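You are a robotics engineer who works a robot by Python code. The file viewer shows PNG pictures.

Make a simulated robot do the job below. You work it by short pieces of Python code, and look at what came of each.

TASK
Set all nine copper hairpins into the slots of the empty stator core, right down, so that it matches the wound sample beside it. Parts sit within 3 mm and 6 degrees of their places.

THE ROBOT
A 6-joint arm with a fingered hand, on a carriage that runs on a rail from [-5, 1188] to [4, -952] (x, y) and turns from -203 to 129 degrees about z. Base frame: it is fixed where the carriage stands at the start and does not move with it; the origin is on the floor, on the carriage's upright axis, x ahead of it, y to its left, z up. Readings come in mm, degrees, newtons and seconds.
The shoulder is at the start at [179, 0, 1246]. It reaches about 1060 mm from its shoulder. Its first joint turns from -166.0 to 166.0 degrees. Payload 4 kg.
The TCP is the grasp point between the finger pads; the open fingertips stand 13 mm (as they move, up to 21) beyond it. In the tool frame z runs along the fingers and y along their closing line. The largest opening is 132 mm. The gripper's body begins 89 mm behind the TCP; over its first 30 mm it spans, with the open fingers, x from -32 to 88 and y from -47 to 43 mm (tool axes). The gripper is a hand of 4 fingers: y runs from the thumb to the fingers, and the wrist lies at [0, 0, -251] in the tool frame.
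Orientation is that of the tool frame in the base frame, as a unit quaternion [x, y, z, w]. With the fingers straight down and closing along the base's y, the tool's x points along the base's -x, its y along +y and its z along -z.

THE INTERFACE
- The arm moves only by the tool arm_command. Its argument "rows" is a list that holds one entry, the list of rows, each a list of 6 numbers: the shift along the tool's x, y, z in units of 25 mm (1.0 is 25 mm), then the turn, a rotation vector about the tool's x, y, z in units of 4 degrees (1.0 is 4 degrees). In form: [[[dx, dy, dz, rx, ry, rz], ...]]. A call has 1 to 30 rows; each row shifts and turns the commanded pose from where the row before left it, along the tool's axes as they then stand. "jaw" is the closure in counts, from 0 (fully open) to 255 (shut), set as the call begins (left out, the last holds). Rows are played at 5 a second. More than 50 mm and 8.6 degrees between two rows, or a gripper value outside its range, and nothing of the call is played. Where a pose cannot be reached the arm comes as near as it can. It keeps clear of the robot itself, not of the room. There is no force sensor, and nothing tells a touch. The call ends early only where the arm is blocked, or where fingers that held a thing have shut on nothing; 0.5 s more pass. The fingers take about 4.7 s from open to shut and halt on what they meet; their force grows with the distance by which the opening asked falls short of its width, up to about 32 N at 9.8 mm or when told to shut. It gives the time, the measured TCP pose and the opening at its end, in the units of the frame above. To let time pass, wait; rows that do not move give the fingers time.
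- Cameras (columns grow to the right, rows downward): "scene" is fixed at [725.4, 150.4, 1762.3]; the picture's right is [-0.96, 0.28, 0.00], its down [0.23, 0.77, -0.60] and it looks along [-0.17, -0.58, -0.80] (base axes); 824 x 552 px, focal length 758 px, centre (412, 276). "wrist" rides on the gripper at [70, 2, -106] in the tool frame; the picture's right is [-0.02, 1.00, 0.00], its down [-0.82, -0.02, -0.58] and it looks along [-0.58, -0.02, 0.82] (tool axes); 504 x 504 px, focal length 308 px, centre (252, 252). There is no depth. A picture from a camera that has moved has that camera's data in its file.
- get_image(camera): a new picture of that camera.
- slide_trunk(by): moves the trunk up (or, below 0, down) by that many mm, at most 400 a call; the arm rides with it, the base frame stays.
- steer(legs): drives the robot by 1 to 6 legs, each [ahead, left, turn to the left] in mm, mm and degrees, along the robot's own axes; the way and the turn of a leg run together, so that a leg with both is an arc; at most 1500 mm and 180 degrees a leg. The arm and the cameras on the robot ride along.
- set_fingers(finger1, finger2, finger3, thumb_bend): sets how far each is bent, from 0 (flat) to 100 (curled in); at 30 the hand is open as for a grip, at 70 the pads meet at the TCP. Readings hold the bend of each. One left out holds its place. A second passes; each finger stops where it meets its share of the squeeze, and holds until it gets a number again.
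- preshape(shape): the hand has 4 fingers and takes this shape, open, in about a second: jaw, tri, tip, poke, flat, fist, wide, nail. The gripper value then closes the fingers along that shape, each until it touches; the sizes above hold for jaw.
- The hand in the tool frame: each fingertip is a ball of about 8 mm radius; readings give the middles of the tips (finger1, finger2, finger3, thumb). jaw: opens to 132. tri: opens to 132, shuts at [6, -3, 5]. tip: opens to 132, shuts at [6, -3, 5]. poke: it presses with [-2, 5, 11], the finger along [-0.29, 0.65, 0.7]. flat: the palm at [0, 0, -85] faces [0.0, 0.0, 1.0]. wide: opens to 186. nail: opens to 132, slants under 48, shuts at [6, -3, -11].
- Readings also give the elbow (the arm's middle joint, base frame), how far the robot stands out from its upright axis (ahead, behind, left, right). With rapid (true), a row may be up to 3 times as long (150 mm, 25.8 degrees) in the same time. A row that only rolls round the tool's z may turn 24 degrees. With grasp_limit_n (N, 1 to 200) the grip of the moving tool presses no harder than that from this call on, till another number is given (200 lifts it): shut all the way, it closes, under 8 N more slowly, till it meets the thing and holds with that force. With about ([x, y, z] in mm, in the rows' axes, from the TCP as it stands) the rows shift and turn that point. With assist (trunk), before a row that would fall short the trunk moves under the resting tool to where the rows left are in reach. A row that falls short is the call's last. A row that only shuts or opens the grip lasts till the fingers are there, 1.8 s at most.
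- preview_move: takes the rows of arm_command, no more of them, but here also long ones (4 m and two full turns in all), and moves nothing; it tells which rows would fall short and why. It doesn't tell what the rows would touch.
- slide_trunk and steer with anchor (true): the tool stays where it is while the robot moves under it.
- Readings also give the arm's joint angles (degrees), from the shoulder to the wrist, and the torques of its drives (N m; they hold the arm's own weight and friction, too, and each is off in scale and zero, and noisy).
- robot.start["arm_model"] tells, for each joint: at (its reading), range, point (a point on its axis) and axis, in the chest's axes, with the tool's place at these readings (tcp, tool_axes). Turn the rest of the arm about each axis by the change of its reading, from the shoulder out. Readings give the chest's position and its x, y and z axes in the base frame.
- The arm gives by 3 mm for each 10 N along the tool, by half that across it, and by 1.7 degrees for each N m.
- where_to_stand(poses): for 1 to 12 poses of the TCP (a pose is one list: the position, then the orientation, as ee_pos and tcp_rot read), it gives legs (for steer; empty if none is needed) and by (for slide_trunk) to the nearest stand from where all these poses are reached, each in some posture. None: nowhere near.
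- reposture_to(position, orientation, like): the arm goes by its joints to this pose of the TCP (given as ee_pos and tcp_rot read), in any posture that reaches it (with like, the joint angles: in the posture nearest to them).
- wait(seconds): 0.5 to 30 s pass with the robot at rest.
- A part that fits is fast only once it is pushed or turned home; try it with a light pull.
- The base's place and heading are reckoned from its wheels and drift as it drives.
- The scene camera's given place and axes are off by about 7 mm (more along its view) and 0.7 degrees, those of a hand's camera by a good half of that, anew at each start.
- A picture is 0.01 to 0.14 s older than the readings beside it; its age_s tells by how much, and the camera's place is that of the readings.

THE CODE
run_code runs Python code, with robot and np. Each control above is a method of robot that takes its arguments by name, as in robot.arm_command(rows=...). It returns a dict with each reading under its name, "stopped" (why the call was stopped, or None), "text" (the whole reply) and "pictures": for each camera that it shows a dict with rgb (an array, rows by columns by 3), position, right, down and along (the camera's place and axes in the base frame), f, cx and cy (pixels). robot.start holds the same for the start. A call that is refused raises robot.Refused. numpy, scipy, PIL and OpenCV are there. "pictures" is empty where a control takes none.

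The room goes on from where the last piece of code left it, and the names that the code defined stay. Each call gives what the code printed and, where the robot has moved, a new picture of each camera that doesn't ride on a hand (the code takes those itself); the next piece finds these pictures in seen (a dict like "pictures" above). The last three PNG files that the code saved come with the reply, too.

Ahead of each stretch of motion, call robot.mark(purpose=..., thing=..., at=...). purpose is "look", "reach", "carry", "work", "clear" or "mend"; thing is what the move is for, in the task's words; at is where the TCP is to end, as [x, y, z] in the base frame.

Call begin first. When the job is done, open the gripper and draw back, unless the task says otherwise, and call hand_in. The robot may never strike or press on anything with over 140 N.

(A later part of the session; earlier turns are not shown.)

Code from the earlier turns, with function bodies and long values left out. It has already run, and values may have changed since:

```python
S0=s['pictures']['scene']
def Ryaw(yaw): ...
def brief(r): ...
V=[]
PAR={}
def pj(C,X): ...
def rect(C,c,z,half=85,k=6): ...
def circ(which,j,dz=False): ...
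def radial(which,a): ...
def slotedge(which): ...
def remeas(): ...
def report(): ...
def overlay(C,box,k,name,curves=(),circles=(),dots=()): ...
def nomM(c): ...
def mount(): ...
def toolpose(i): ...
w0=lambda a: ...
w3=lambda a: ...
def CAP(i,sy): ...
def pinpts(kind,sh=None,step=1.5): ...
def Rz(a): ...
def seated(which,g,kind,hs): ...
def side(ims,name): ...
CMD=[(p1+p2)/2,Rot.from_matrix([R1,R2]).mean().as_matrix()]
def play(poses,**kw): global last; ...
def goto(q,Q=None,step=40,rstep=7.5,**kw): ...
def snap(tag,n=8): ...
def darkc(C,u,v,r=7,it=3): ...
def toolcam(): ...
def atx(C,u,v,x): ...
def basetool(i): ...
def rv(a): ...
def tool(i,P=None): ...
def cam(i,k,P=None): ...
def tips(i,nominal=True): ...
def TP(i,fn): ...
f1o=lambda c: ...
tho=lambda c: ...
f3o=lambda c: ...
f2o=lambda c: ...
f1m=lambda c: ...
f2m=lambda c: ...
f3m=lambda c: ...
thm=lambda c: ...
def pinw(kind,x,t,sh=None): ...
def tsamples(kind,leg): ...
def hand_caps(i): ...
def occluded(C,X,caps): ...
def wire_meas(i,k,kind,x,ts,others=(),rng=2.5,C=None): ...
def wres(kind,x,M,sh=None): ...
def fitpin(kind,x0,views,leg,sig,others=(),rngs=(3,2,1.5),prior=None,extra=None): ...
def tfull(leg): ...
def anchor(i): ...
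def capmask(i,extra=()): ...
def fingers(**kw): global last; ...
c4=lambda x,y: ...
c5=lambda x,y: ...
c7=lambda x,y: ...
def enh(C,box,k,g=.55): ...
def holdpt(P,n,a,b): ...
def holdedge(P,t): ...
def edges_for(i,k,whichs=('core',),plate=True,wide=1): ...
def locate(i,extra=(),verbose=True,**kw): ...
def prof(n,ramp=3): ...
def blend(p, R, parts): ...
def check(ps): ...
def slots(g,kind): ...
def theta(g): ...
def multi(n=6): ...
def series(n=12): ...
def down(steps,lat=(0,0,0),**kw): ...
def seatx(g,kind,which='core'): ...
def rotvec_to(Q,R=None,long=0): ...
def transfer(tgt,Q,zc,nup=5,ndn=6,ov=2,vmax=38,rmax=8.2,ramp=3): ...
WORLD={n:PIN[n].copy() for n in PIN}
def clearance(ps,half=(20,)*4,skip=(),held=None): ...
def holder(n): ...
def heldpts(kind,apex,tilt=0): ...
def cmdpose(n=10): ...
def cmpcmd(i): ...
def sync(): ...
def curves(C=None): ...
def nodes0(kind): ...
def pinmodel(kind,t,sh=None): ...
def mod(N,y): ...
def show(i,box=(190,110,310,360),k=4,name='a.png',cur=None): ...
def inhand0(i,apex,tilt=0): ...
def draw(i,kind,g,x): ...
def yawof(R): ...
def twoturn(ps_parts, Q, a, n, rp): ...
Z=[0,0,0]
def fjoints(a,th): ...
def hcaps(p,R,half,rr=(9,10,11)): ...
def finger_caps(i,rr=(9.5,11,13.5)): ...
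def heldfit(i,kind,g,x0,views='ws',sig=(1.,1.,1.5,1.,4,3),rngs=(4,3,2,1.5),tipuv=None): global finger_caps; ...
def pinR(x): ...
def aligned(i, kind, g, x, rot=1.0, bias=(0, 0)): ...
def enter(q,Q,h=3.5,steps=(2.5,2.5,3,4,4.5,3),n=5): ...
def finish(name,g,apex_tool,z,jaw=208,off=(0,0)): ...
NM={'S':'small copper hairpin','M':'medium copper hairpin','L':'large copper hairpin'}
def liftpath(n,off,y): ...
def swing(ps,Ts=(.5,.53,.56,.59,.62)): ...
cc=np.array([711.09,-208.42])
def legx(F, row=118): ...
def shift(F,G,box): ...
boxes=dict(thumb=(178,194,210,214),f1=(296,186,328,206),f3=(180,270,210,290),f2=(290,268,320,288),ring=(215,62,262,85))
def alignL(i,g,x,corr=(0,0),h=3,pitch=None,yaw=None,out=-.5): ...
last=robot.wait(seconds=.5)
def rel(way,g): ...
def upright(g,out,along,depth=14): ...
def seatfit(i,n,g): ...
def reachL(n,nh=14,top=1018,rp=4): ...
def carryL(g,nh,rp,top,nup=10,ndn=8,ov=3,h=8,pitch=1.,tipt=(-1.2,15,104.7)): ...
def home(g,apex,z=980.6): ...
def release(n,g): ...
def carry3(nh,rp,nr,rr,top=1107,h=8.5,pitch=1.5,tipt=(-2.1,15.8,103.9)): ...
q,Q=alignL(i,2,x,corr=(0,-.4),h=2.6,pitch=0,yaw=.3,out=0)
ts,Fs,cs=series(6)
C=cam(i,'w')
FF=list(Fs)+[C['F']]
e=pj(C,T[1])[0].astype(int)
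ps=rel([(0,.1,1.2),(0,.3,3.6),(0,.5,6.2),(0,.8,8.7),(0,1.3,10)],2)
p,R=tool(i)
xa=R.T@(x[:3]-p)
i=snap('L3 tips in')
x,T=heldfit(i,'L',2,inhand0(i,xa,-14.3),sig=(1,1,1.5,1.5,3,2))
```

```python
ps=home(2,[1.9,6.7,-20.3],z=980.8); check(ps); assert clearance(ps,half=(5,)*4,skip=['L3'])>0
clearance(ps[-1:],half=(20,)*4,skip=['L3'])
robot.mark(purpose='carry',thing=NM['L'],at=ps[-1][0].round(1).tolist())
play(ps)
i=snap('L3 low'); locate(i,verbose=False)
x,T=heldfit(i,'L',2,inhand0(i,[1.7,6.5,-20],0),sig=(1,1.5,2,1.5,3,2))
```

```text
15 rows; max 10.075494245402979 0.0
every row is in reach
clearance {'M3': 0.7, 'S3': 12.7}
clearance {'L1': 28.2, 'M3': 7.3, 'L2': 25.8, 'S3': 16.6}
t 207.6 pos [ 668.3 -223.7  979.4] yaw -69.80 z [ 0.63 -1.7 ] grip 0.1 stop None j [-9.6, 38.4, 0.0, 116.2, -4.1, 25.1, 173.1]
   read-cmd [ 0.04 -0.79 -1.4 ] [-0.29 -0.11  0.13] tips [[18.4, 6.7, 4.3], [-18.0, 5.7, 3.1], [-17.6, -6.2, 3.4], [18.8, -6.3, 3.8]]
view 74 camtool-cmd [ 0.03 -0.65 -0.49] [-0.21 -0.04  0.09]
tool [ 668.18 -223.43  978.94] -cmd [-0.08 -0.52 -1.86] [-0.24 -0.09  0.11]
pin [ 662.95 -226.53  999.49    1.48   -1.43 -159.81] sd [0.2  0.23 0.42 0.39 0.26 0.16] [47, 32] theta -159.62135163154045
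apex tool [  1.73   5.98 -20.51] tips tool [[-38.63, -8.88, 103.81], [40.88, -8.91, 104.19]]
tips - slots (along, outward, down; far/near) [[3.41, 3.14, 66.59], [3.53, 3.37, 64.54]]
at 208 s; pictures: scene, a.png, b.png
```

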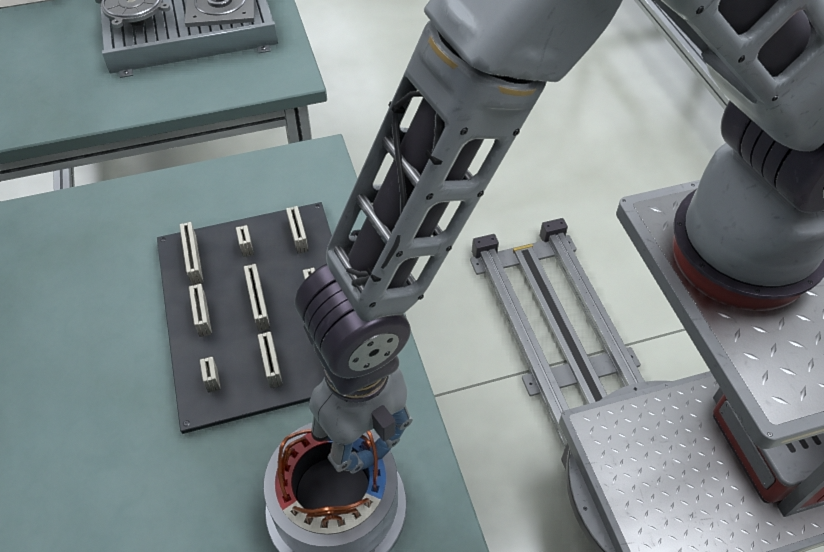

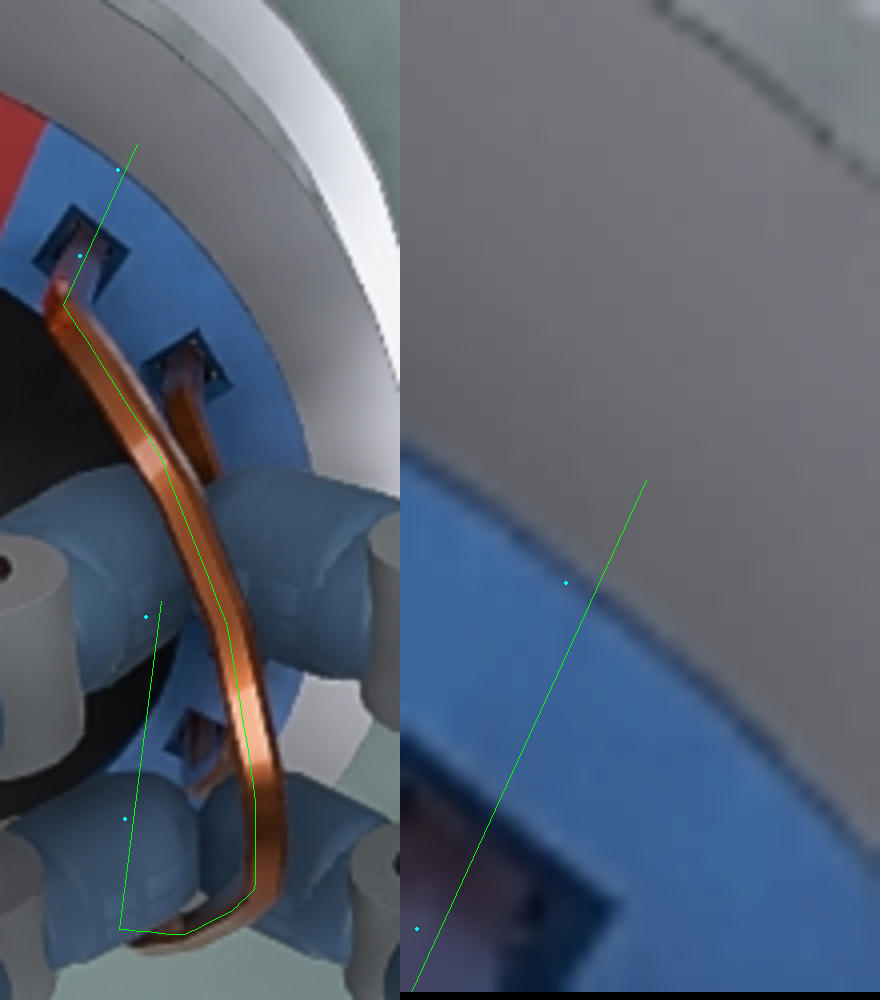

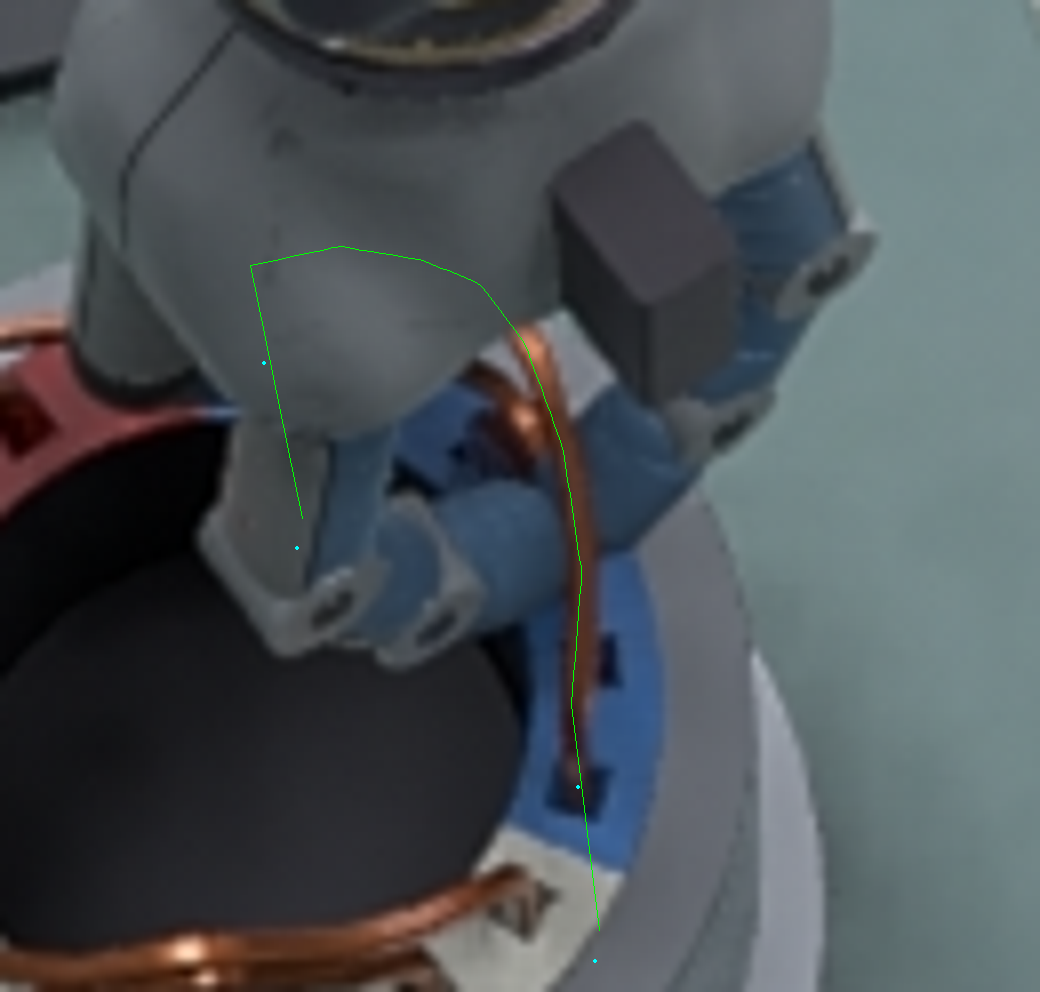

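```python
i,x=release('L3',2)
print([k for k in PAR if not k.startswith('n')]); print(PAR['core'],PAR.get('samp'),PAR.get('sample'))
print([(k,v['tag']) for k,v in enumerate(V)][:8])
```

```text
t 208.3 pos [ 668.2 -223.8  979.6] yaw -69.80 z [ 0.63 -1.7 ] grip 23.3 stop None j [-9.6, 38.4, 0.0, 116.2, -4.2, 25.1, 173.1]
   read-cmd [-0.06 -0.89 -1.2 ] [-0.29 -0.11  0.13] tips [[18.4, 19.4, 4.9], [-18.6, 19.9, 4.7], [-17.8, -18.8, 4.5], [18.6, -19.9, 5.5]]
view 75 camtool-cmd [-0.09 -0.68 -0.3 ] [-0.21 -0.03  0.1 ]
tool [ 668.12 -223.37  979.13] -cmd [-0.14 -0.46 -1.67] [-0.25 -0.11  0.14]
seat dev [-0.43  0.12 -1.08  0.43  0.3   0.05] [0.35 0.3  0.71 0.49 0.7  0.16] [35, 8]
['wm', 'sm', 'wi', 'si', 'drift', 'core', 'rad', 'samp', 'plate', 'cap', 'hold']
[ 711.09 -208.42  940.59  -99.62] [789.56  71.74 -99.6 ] None
[(0, 'start'), (1, 'look1'), (2, 'look2'), (3, 'drive'), (4, 'S1 hover'), (5, 'S1 at'), (6, 'S1 grip'), (7, 'S1 lift')]
at 208 s; pictures: scene, a.png, b.png
```

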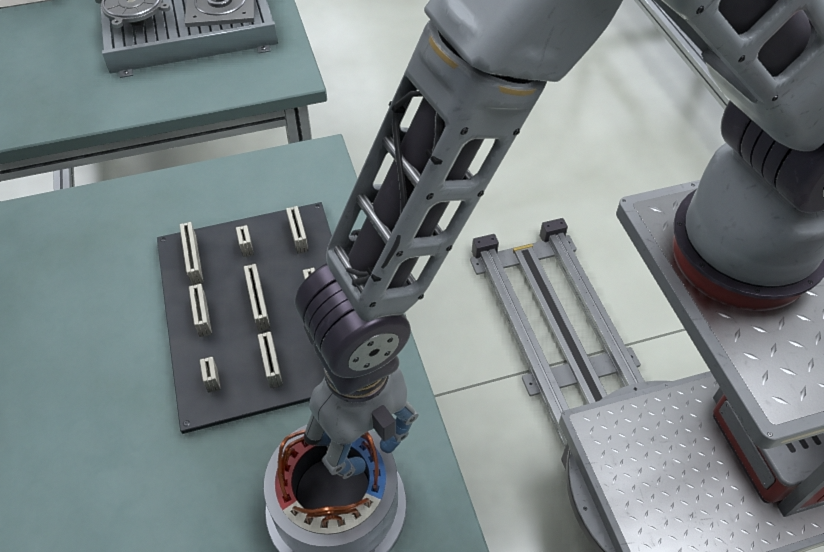

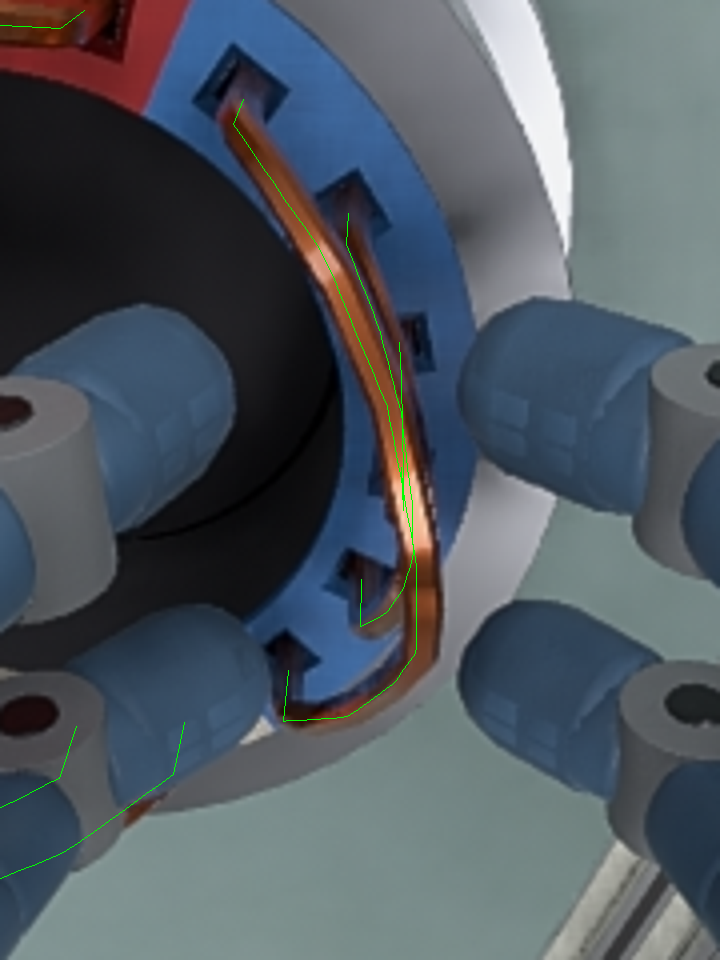

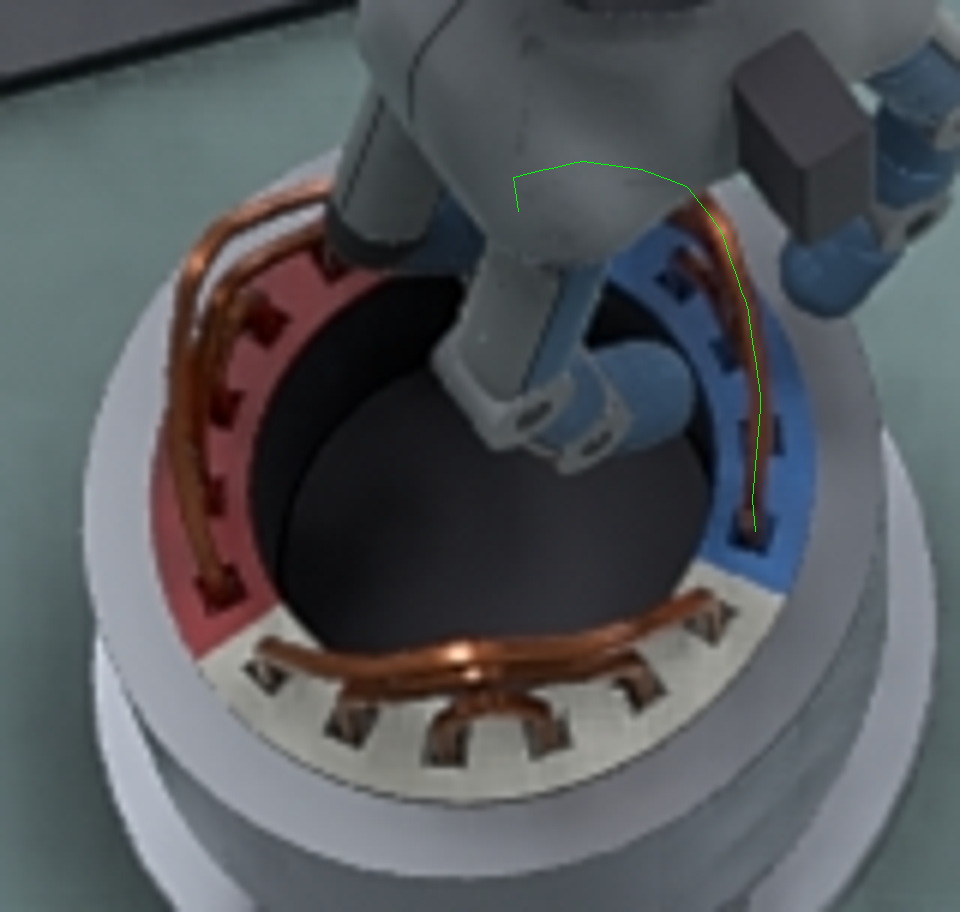

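```python
sync()
q=np.array([690,-340,1080.]); Q=Ryaw(-95); d=q-CMD[0]
ps=twoturn([(0,7,[0,0,d[2]],Z,1.5),(2,10,d*[1,1,0],Z,3)],Q,2,10,3); check(ps)
for k,(p,R) in enumerate(ps[:6]):
    for rate in (14,35):
        hh=min(74,20+rate*(.2*(k+1)+.3)); print(k,p,round(hh),end=' ')
        caps=hcaps(p,R,(hh,)*4); best=999
        for n,xx in WORLD.items():
            X=pinw(n[0],xx,tsamples(n[0],14))
            for a,b,r in caps:
                t=np.clip((X-a)@(b-a)/((b-a)@(b-a)),0,1); best=min(best,np.linalg.norm(X-a-t[:,None]*(b-a),axis=1).min()-r-2)
        print(round(best,1))
for hh in (25,30,35,40): print(hh,end=' '); clearance([(CMD[0],CMD[1])],half=(hh,)*4)
```

```text
sync [ 0.14 -0.76 -0.63] [ 0.02 -0.04  0.01]
12 rows; max 23.76991348519311 3.419035743928528
would fall short: row 8 (row 8: joint 6 at its end (1 is at the shoulder); short by 6.0 mm and 3.0 degrees; no clear posture reaches the last pose from here; it does with the tool turned by [-11.0, -10.0, 0.0] degrees about the base axes; with assist the robot looks for a place from which the rows are in reach)
Traceback (most recent call last):
  File "code110", line 3, in <module>
    ps=twoturn([(0,7,[0,0,d[2]],Z,1.5),(2,10,d*[1,1,0],Z,3)],Q,2,10,3); check(ps)
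                                                                        ~~~~~^^^^
  File "code29", line 16, in check
    t=robot.preview_move(rows=[rows.tolist()])['text']; print(t.split('\n')[0]); assert 'every row' in t
                                                                                        ^^^^^^^^^^^^^^^^
AssertionError
at 208 s; pictures: scene
```

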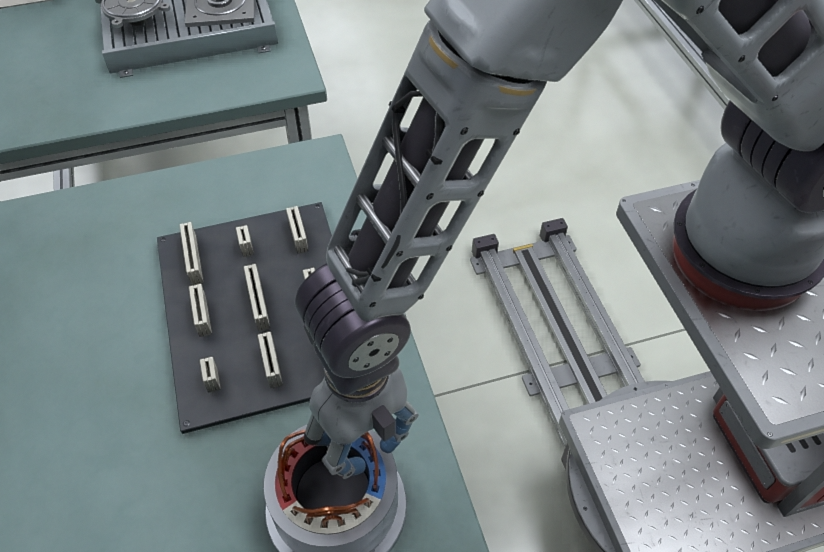

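```python
q=np.array([700,-340,1080.]); Q=Ryaw(-84); d=q-CMD[0]
ps=twoturn([(0,7,[0,0,d[2]],Z,1.5),(2,10,d*[1,1,0],Z,3)],Q,2,10,3); check(ps)
for k,(p,R) in enumerate(ps[:6]):
    for rate in (0,14,35):
        hh=min(74,20+rate*(.2*(k+1)+.3)); print(k,p,round(hh),end=' ')
        caps=hcaps(p,R,(hh,)*4); best=999
        for n,xx in WORLD.items():
            X=pinw(n[0],xx,tsamples(n[0],14))
            for a,b,r in caps:
                t=np.clip((X-a)@(b-a)/((b-a)@(b-a)),0,1); best=min(best,np.linalg.norm(X-a-t[:,None]*(b-a),axis=1).min()-r-2)
        print(round(best,1))
for hh in (25,30,35,40): print(hh,end=' '); clearance([(CMD[0],CMD[1])],half=(hh,)*4)
```

```text
12 rows; max 23.97608258524725 1.927383954267379
every row is in reach
0 [ 668.4  -223.67  986.36] 20 4.8
0 [ 668.4  -223.67  986.36] 27 11.6
0 [ 668.4  -223.67  986.36] 38 21.8
1 [ 668.4  -223.67 1003.85] 20 10.9
1 [ 668.4  -223.67 1003.85] 30 18.1
1 [ 668.4  -223.67 1003.85] 44 27.1
2 [ 668.97 -225.75 1021.34] 20 22.9
2 [ 668.97 -225.75 1021.34] 33 29.6
2 [ 668.97 -225.75 1021.34] 52 32.4
3 [ 671.52 -235.16 1038.83] 20 37.5
3 [ 671.52 -235.16 1038.83] 35 44.0
3 [ 671.52 -235.16 1038.83] 58 40.1
4 [ 675.6  -250.18 1056.32] 20 54.7
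4 [ 675.6  -250.18 1056.32] 38 61.0
4 [ 675.6  -250.18 1056.32] 66 54.0
5 [ 679.9  -266.01 1073.82] 20 74.0
5 [ 679.9  -266.01 1073.82] 41 77.3
5 [ 679.9  -266.01 1073.82] 72 71.4
25 clearance {'L1': 26.2, 'M3': 11.5, 'L2': 25.2, 'S3': 19.3, 'L3': 9.9}
30 clearance {'L1': 25.3, 'M3': 15.9, 'L2': 24.0, 'S3': 22.7, 'M2': 29.5, 'L3': 14.9}
35 clearance {'L1': 24.8, 'M3': 20.4, 'L2': 22.0, 'S3': 26.4, 'M2': 27.1, 'L3': 19.8}
40 clearance {'L1': 23.9, 'M3': 25.1, 'M1': 28.3, 'L2': 19.9, 'M2': 25.0, 'L3': 24.7}
at 208 s; pictures: scene
```

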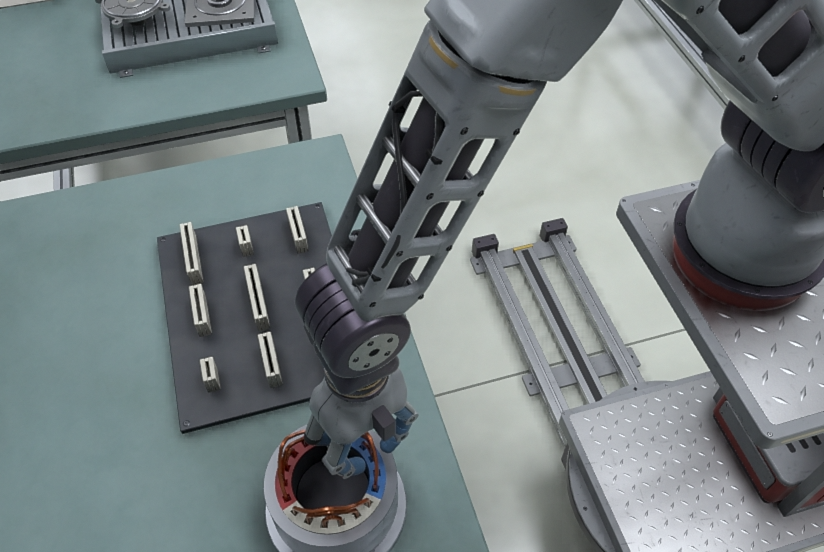

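```python
robot.mark(purpose='clear',thing='stator core',at=q.round(1).tolist())
play(ps,jaw=0)
if last['grip_width']<125:
    last=robot.wait(seconds=1.5); brief(last)
i=snap('end'); locate(i,verbose=False)
C=cam(i,'w'); e=pj(C,np.r_[cc,955])[0].astype(int); box=(e[0]-90,e[1]-85,e[0]+90,e[1]+85)
side([overlay(C,(0,0,504,504),2,None).rotate(180)],'a.png')
side([overlay(C,box,5,None).rotate(180),overlay(C,box,5,None,curves=curves(C)).rotate(180)],'b.png')
side([overlay(cam(i,'s'),(250,400,410,552),5,None),overlay(cam(i,'s'),(250,400,410,552),5,None,curves=curves())],'c.png')
```

```text
t 211.2 pos [ 698.5 -339.6 1080.5] yaw -84.09 z [-0.08 -0.09] grip 131.0 stop None j [4.5, 30.0, 0.0, 109.8, -0.1, 40.2, 169.7]
   read-cmd [-1.5  0.4  0.5] [-0.09  0.08 -0.09] tips [[17.7, 74.3, 5.1], [-18.0, 74.3, 4.6], [-18.7, -73.3, 5.4], [19.6, -74.2, 4.9]]
view 76 camtool-cmd [-1.91 -0.63  0.81] [-0.11  0.17 -0.26]
tool [ 698.08 -338.91 1079.9 ] -cmd [-1.92  1.09 -0.1 ] [-0.1   0.1  -0.14]
at 211 s; pictures: scene, a.png, b.png, c.png
```

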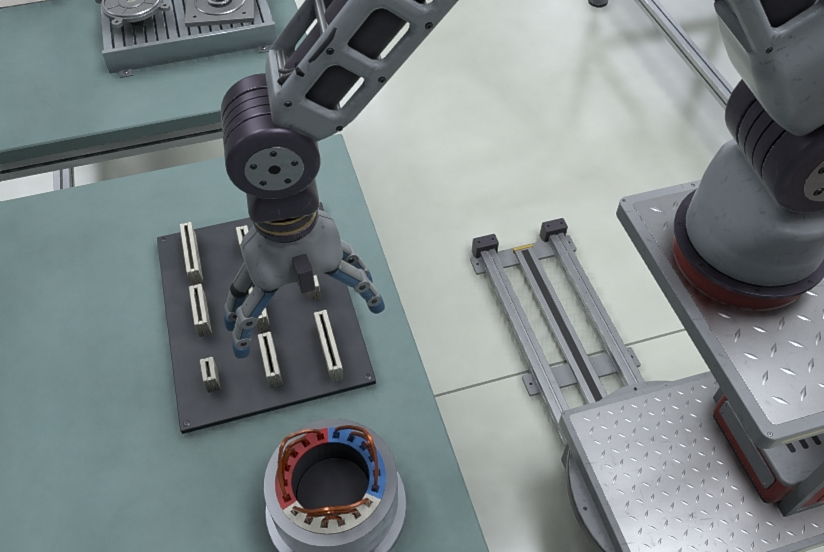

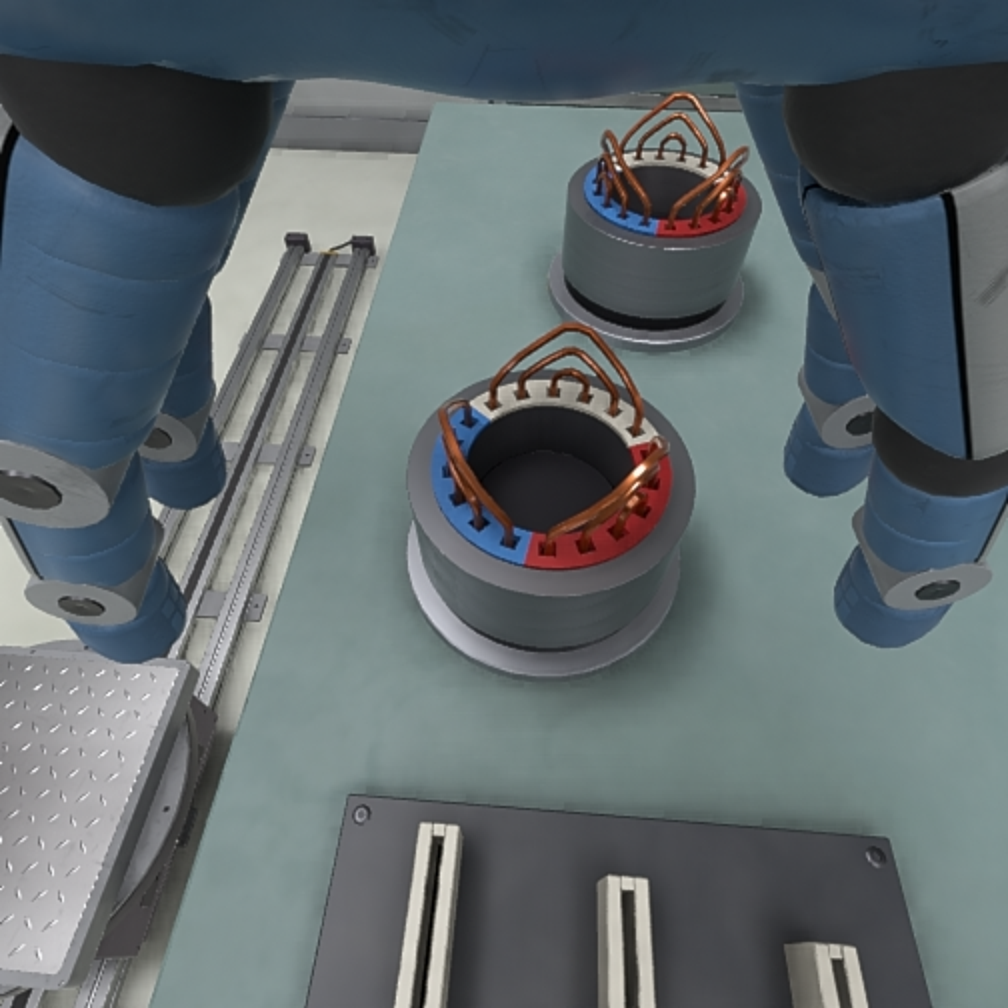

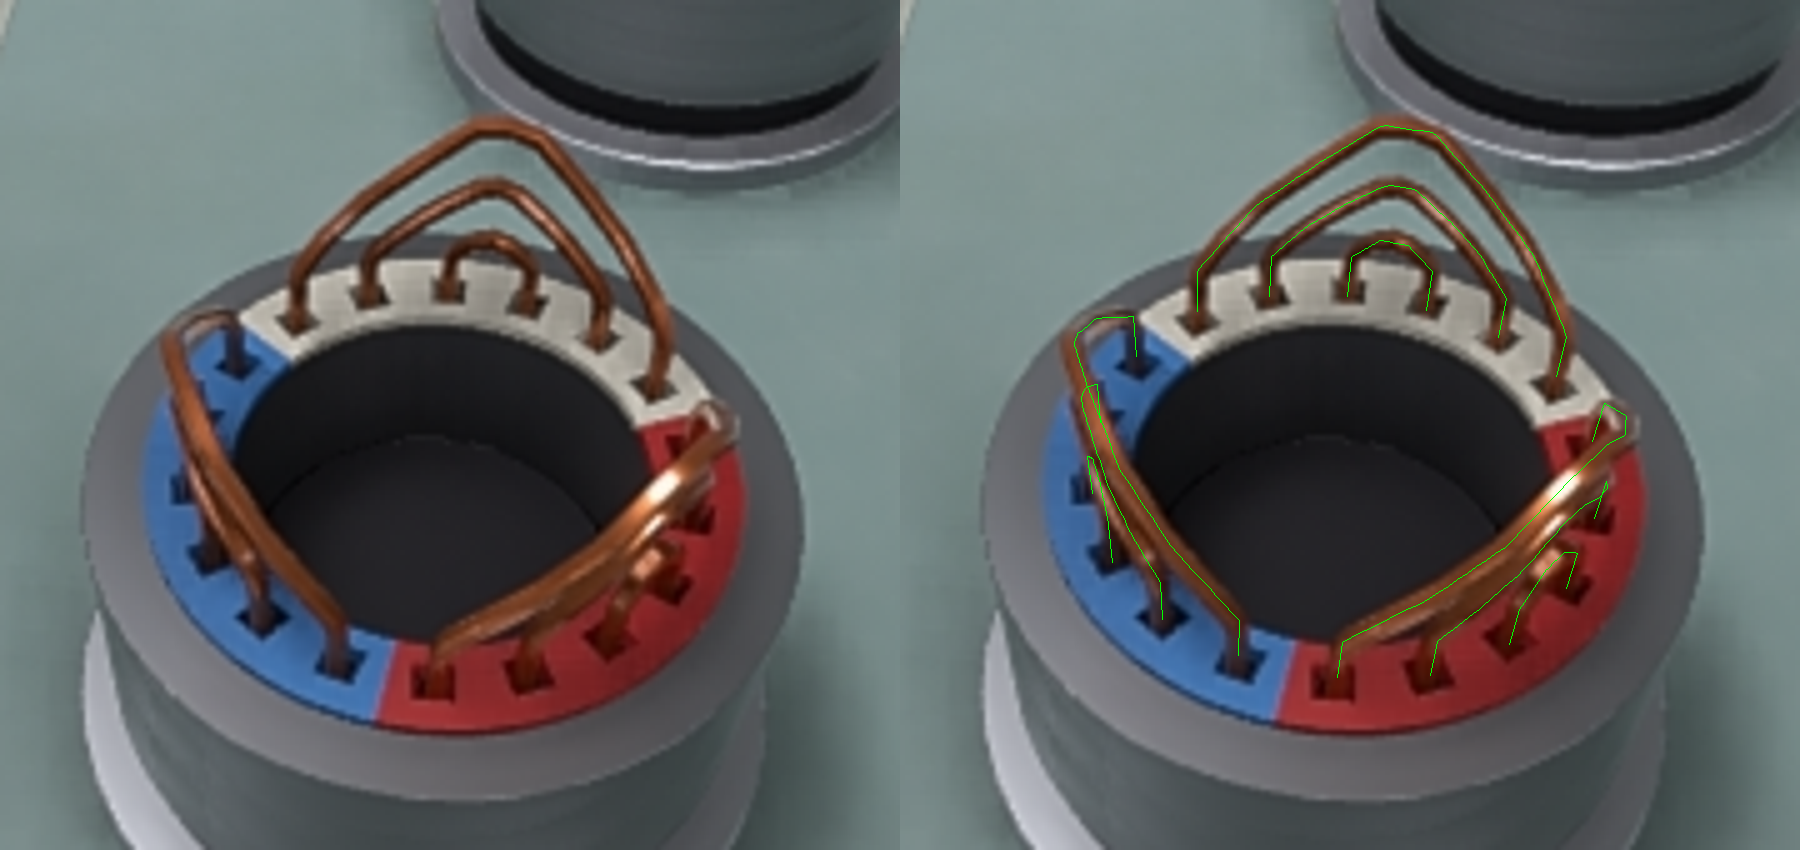

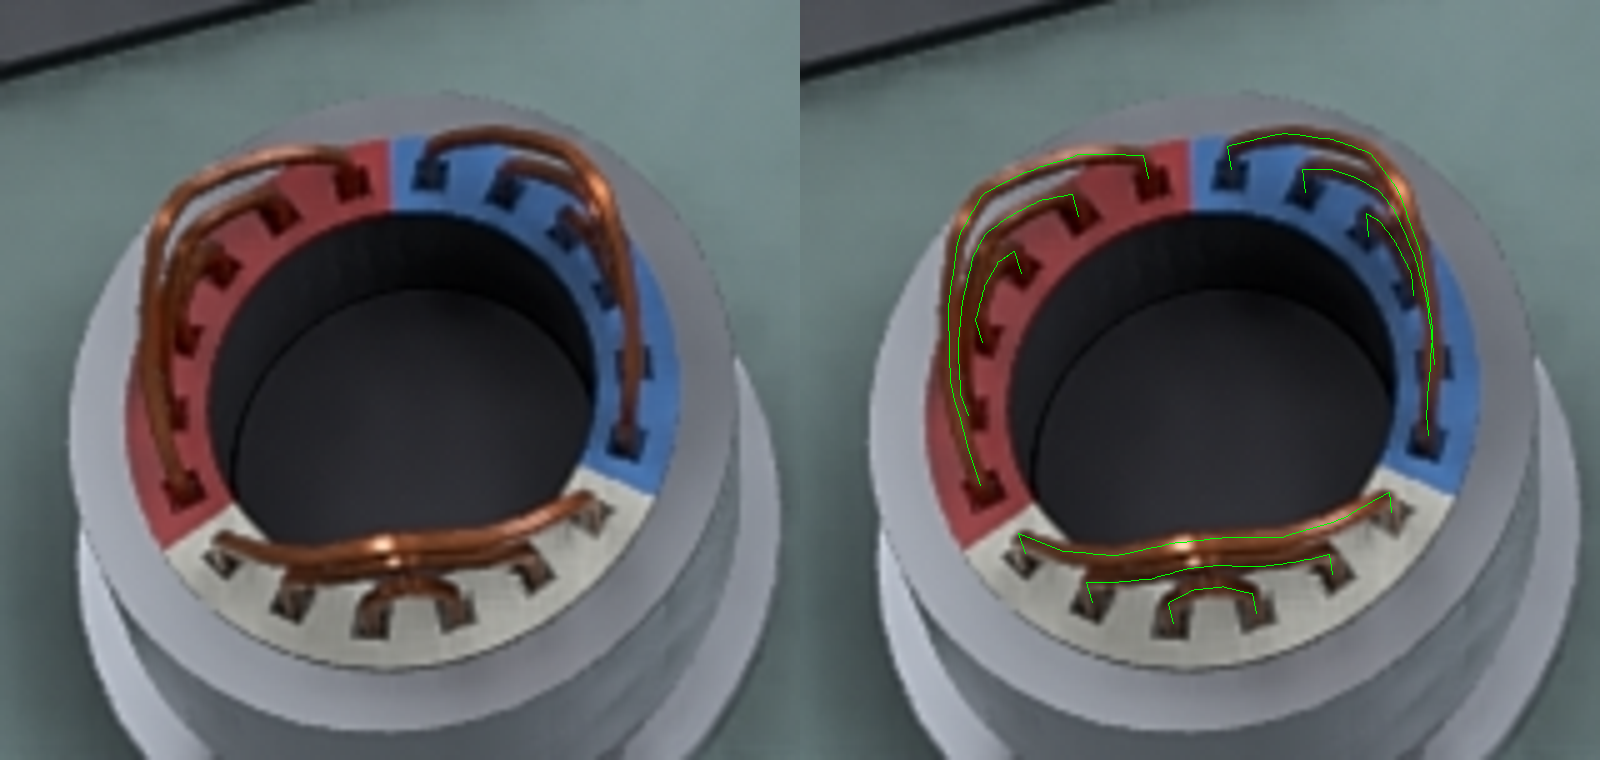

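```python
GG={'1':0,'2':1,'3':2}
C=cam(i,'w')
sc=[pinw(k,seatx(g,k,'samp'),tfull(12)) for k in 'SML' for g in range(3)]
e=pj(C,np.r_[PAR['samp'][:2],955])[0].astype(int); box=(e[0]-55,e[1]-45,e[0]+55,e[1]+50)
side([overlay(C,box,7,None).rotate(180),overlay(C,box,7,None,curves=sc).rotate(180)],'a.png')
tags=[v['tag'] for v in V]
for n in sorted(WORLD):
    k,g=n[0],GG[n[1]]
    views=[(i,'w'),(i,'s')]
    for t in (['L3 hover','L3 rel'] if n!='L3' else ['L3 rel'])+(['L2 hover','L2 rel'] if n not in('L2','L3') else [])+(['L1 hover3','L1 rel'] if k!='L' else []): views.append((tags.index(t),'w'))
    oth=[pinw(m[0],WORLD[m],tsamples(m[0],12)) for m in WORLD if m!=n]
    x0=seatx(g,k)
    try:
        x,sd,M=fitpin(k,x0,views,10,np.array([1.5,1.5,5,.7,1.5,1]),oth,rngs=(3,2,1.5))
        print(n,'apex dev (along, outward, up)',(((x-x0)[:3]@Ryaw(90+theta(g)))*[1,1,-1]).round(2),'sd z %.2f'%sd[2],[len(m[1]) for m in M])
    except Exception as ex: print(n,'no fit',ex)
for k in 'SML':
    for g in range(3):
        x0=seatx(g,k,'samp'); oth=[pinw(a,seatx(b,a,'samp'),tsamples(a,12)) for a in 'SML' for b in range(3) if (a,b)!=(k,g)]
        try:
            x,sd,M=fitpin(k,x0,[(i,'w'),(1,'w'),(2,'w')],10,np.array([1.5,1.5,5,.7,1.5,1]),oth,rngs=(2,1.5))
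            print('sample',k,g,(x-x0)[:3].round(2),'sd z %.2f'%sd[2],[len(m[1]) for m in M])
        except Exception as ex: print(k,g,'no fit',ex)
```

```text
L1 apex dev (along, outward, up) [ 0.51  0.   -0.33] sd z 0.15 [17, 34, 18, 30, 22, 4]
L2 apex dev (along, outward, up) [-0.15 -0.   -0.49] sd z 0.14 [58, 53, 21, 3]
L3 apex dev (along, outward, up) [-0.15  0.25 -0.88] sd z 0.27 [22, 32, 32]
M1 apex dev (along, outward, up) [ 0.11 -1.82  1.42] sd z 0.34 [5, 16, 5, 14, 5, 3]
M2 apex dev (along, outward, up) [ 0.49 -0.97  0.51] sd z 0.23 [37, 10, 5, 2, 3, 4, 16]
M3 apex dev (along, outward, up) [ 0.03 -0.41  0.58] sd z 0.39 [5, 13, 2, 11, 7]
S1 apex dev (along, outward, up) [-0.14 -0.99  1.13] sd z 0.68 [4, 5, 4, 2]
S2 apex dev (along, outward, up) [0.08 0.11 0.44] sd z 0.35 [19, 9]
S3 apex dev (along, outward, up) [-0.03 -0.15 -0.52] sd z 2.98 [3]
sample S 0 [-0.45 -0.47  0.27] sd z 0.39 [12, 9, 19]
sample S 1 [0.13 0.01 0.04] sd z 0.74 [20]
sample S 2 [ 0.16 -0.17  0.04] sd z 0.38 [11, 19, 6]
sample M 0 [-0.36 -0.06  0.06] sd z 0.24 [13, 17, 37]
sample M 1 [-0.09 -0.12 -0.14] sd z 0.62 [32, 2]
sample M 2 [-0.11 -0.38 -0.7 ] sd z 0.27 [14, 30, 16]
sample L 0 [-0.3   0.22 -0.85] sd z 0.18 [23, 38, 43]
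sample L 1 [ 0.11 -0.62 -0.99] sd z 0.35 [23, 17]
sample L 2 [ 0.09  0.14 -1.08] sd z 0.20 [23, 30, 35]
at 211 s; pictures: a.png
```

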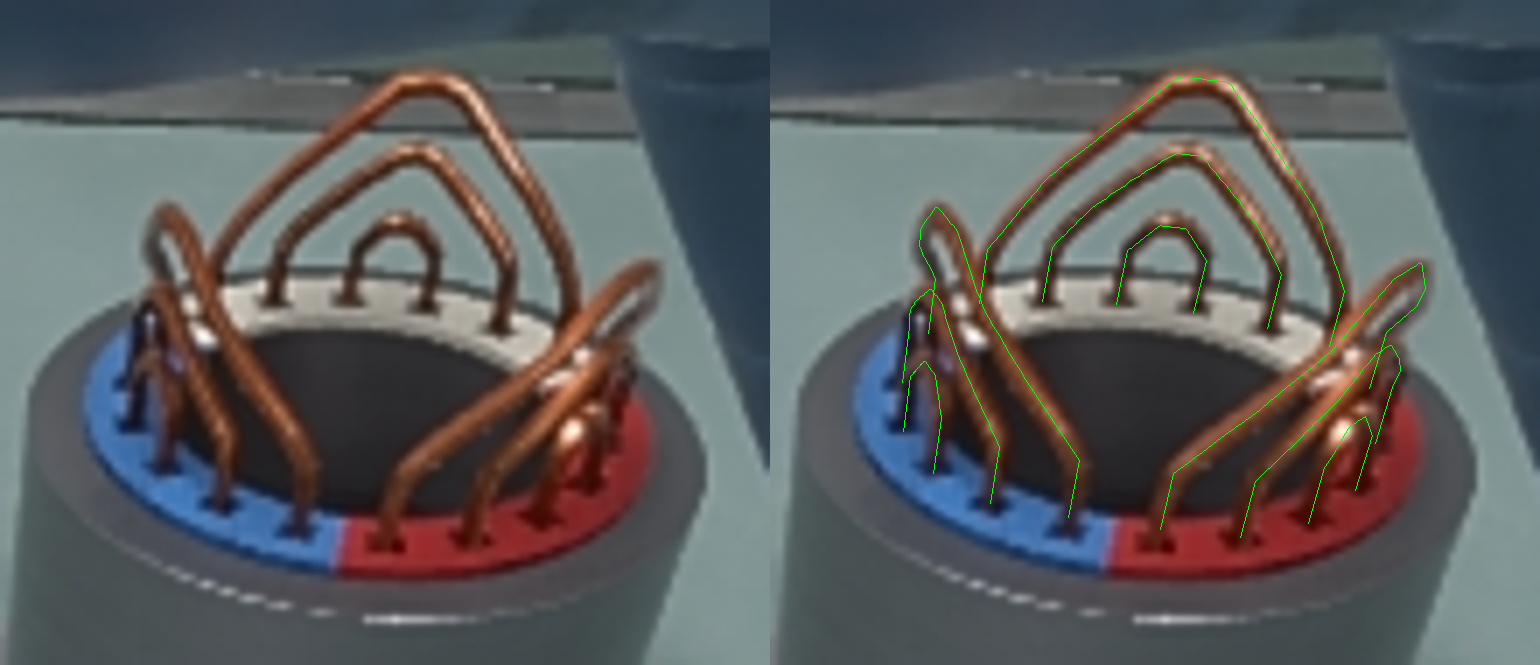

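```python
print(list(enumerate(tags)))
def refit(n,views,present):
    k,g=n[0],GG[n[1]]; oth=[pinw(m[0],WORLD[m],tsamples(m[0],12)) for m in present if m!=n]; x0=seatx(g,k)
    x,sd,M=fitpin(k,x0,views,10,np.array([1.5,2,5,.7,1.5,1]),oth,rngs=(3,2,1.5))
    print(n,(((x-x0)[:3]@Ryaw(90+theta(g)))*[1,1,-1]).round(2),(x-x0)[3:].round(2),'sd z %.2f'%sd[2],[len(m[1]) for m in M]); return x
SM=['S1','S2','S3','M1','M2','M3']
rel_={n:tags.index(n+' rel') for n in SM if n+' rel' in tags}; print(rel_)
XX={}
for n in ('M1','M2','M3'): XX[n]=refit(n,[(50,'w'),(51,'s'),(rel_[n],'w'),(57,'w'),(64,'w'),(71,'w')],SM)
ims=[]
for v,c in ((50,'w'),(51,'s'),(67,'w'),(75,'w')):
    C=cam(v,c); X=pinw('M',seatx(0,'M'),tfull(12)); uv=pj(C,X); m=((uv.min(0)+uv.max(0))/2).astype(int); r=int((uv.max(0)-uv.min(0)).max()/2+12)
    ims.append(overlay(C,(m[0]-r,m[1]-r,m[0]+r,m[1]+r),max(2,int(240/r)),None,curves=[X,pinw('S',seatx(0,'S'),tfull(12))]))
side(ims,'a.png')
```

```text
[(0, 'start'), (1, 'look1'), (2, 'look2'), (3, 'drive'), (4, 'S1 hover'), (5, 'S1 at'), (6, 'S1 grip'), (7, 'S1 lift'), (8, 'S1 at2'), (9, 'S1 grip2'), (10, 'S1 lift2'), (11, 'S1 at3'), (12, 'S1 grip3'), (13, 'S1 A open'), (14, 'S1 hover'), (15, 'S1 in'), (16, 'S1 rel'), (17, 'S2 at'), (18, 'S2 grip'), (19, 'S2 lift'), (20, 'S2 tight'), (21, 'S2 hover'), (22, 'S2 hover2'), (23, 'S2 in'), (24, 'S2 rel'), (25, 'S3 at'), (26, 'S3 grip'), (27, 'S3 hover'), (28, 'S3 hover2'), (29, 'S3 in'), (30, 'S3 rel'), (31, 'M3 at'), (32, 'M3 grip'), (33, 'M3 hover'), (34, 'M3 hover2'), (35, 'M3 in'), (36, 'M3 rel'), (37, 'M2 at'), (38, 'M2 grip'), (39, 'M2 hover'), (40, 'M2 in'), (41, 'M2 rel'), (42, 'M1 at'), (43, 'M1 grip'), (44, 'M1 hover'), (45, 'M1 in'), (46, 'M1 rel'), (47, 'L1 at'), (48, 'L1 grip'), (49, 'L1 lift'), (50, 'L1 hover'),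 (51, 'L1 at2'), (52, 'L1 grip2'), (53, 'L1 lift2'), (54, 'L1 out'), (55, 'L1 out b'), (56, 'L1 hover2'), (57, 'L1 hover3'), (58, 'L1 mouth'), (59, 'L1 tips in'), (60, 'L1 upright'), (61, 'L1 rel'), (62, 'L2 at'), (63, 'L2 out'), (64, 'L2 hover'), (65, 'L2 tips in'), (66, 'L2 low'), (67, 'L2 rel'), (68, 'L3 at'), (69, 'L3 grip'), (70, 'L3 out'), (71, 'L3 hover'), (72, 'L3 mouth'), (73, 'L3 tips in'), (74, 'L3 low'), (75, 'L3 rel'), (76, 'end')]
{'S1': 16, 'S2': 24, 'S3': 30, 'M1': 46, 'M2': 41, 'M3': 36}
Traceback (most recent call last):
  File "code17", line 60, in fitpin
    M=[m for m in (wire_meas(i,k,kind,x,tsamples(kind,leg),others,rng*(1 if k=='s' or rng<=2 else 1.5)) for i,k in views) if m]
                  ^^^^^^^^^^^^^^^^^^^^^^^^^^^^^^^^^^^^^^^^^^^^^^^^^^^^^^^^^^^^^^^^^^^^^^^^^^^^^^^^^^^^^^^^^^^^^^^^^^^^^^^
  File "code17", line 60, in <genexpr>
    M=[m for m in (wire_meas(i,k,kind,x,tsamples(kind,leg),others,rng*(1 if k=='s' or rng<=2 else 1.5)) for i,k in views) if m]
                   ~~~~~~~~~^^^^^^^^^^^^^^^^^^^^^^^^^^^^^^^^^^^^^^^^^^^^^^^^^^^^^^^^^^^^^^^^^^^^^^^^^^^
  File "code17", line 30, in wire_meas
    C=C or cam(i,k); X=pinw(kind,x,ts); uv=pj(C,X); t=pj(C,pinw(kind,x,ts+.01))-pj(C,pinw(kind,x,ts-.01))
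           ~~~^^^^^
  File "code16", line 20, in cam
    else: o=S0['position']+SM@m[:3]; M=SM@rv(m[3:])
                           ~~^~~~~~
numpy._core._exceptions._UFuncNoLoopError: ufunc 'matmul' did not contain a loop with signature matching types (dtype('<U2'), dtype('float64')) -> None
at 211 s; pictures: none, as the robot has not moved
```

```python
INNER=['S1','S2','S3','M1','M2','M3']
U_,_,Vt_=np.linalg.svd(np.stack([S0['right'],S0['down'],S0['along']],1).astype(float)); SM=U_@Vt_
print(pj(cam(76,'s'),slots(2,'L')))
XX={}
for n in ('M1','M2','M3'): XX[n]=refit(n,[(50,'w'),(51,'s'),(rel_[n],'w'),(57,'w'),(46,'w')],INNER)
for n in ('S1','S2','S3'): XX[n]=refit(n,[(31,'s'),(rel_[n],'w'),(30,'w'),(33,'w'),(27,'w')] if n!='S3' else [(31,'s'),(30,'w'),(33,'w')],INNER[:3])
ims=[]
for v,c in ((50,'w'),(51,'s'),(67,'w'),(75,'w')):
    C=cam(v,c); X=pinw('M',seatx(0,'M'),tfull(12)); uv=pj(C,X); m=((uv.min(0)+uv.max(0))/2).astype(int); r=int((uv.max(0)-uv.min(0)).max()/2+12)
    ims.append(overlay(C,(m[0]-r,m[1]-r,m[0]+r,m[1]+r),max(2,int(240/r)),None,curves=[X,pinw('S',seatx(0,'S'),tfull(12))]))
side(ims,'a.png')
```

```text
[[375.27 488.41]
 [336.01 435.37]]
M1 [-0.88 -1.73 -0.09] [ 0.25 -1.29 -0.62] sd z 0.57 [9, 21, 7, 9, 7]
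M2 [ 0.37 -1.36  0.83] [ 0.11 -0.02  0.25] sd z 0.20 [18, 38, 8, 13, 22]
M3 [ 0.02 -1.22  0.86] [ 0.21 -0.85  0.15] sd z 0.34 [7, 23, 10, 7]
S1 [-1.12  0.3   3.26] [-0.03  0.16  1.3 ] sd z 0.99 [18, 5, 6, 13, 15]
S2 [-0.97 -0.1  -0.05] [-0.08  0.02  0.37] sd z 0.91 [20, 8, 2]
S3 [-1.32 -0.24  0.59] [-0.05  0.58 -0.04] sd z 1.27 [14, 8, 8]
at 211 s; pictures: a.png
```

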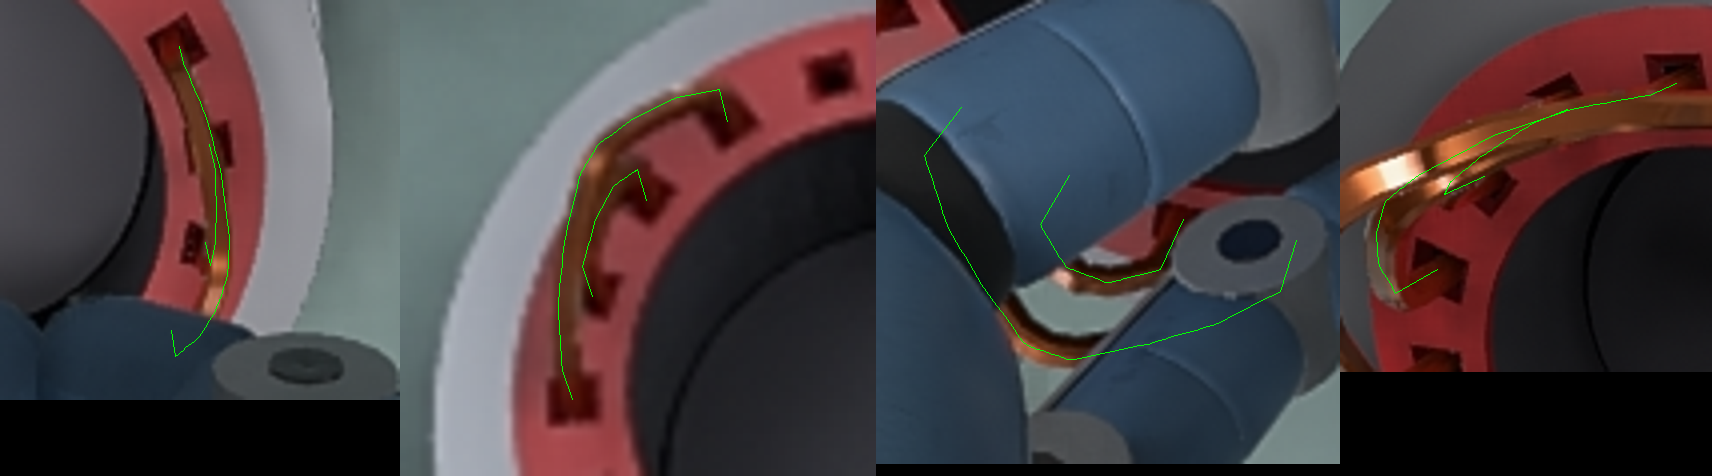

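```python
def tile(n,vs,name):
    ims=[]
    for v in vs:
        C=cam(v,'w'); x0=seatx(GG[n[1]],'S'); X=pinw('S',x0,tfull(11)); uv=pj(C,X); m=((uv.min(0)+uv.max(0))/2).astype(int); r=30
        up=pinw('S',x0+[0,0,3,0,0,0],np.linspace(-1,1,9))
        ims.append(overlay(C,(m[0]-r,m[1]-r,m[0]+r,m[1]+r),7,None,curves=[X],dots=[up]).rotate(180))
    side(ims,name)
tile('S1',(24,41,67,76),'a.png'); tile('S3',(46,61,60,57),'b.png'); tile('S2',(30,36,75,76),'c.png')
refit('S1',[(24,'w'),(41,'w'),(67,'w'),(23,'w'),(31,'s'),(16,'w')],INNER[:3]);refit('S3',[(46,'w'),(61,'w'),(45,'w'),(31,'s'),(30,'w')],INNER[:3]);refit('S2',[(30,'w'),(36,'w'),(75,'w'),(76,'w'),(31,'s'),(24,'w')],INNER[:3])
```

```text
S1 [-0.8  -0.36  1.04] [-0.05 -0.08 -0.16] sd z 0.50 [3, 3, 12, 7]
S3 [-0.71 -0.07 -0.25] [-0.03  0.81 -0.14] sd z 1.45 [14, 8]
S2 [-0.05 -0.03  0.51] [-0.04  0.39  0.09] sd z 0.30 [19, 17, 8]
at 211 s; pictures: a.png, b.png, c.png
```

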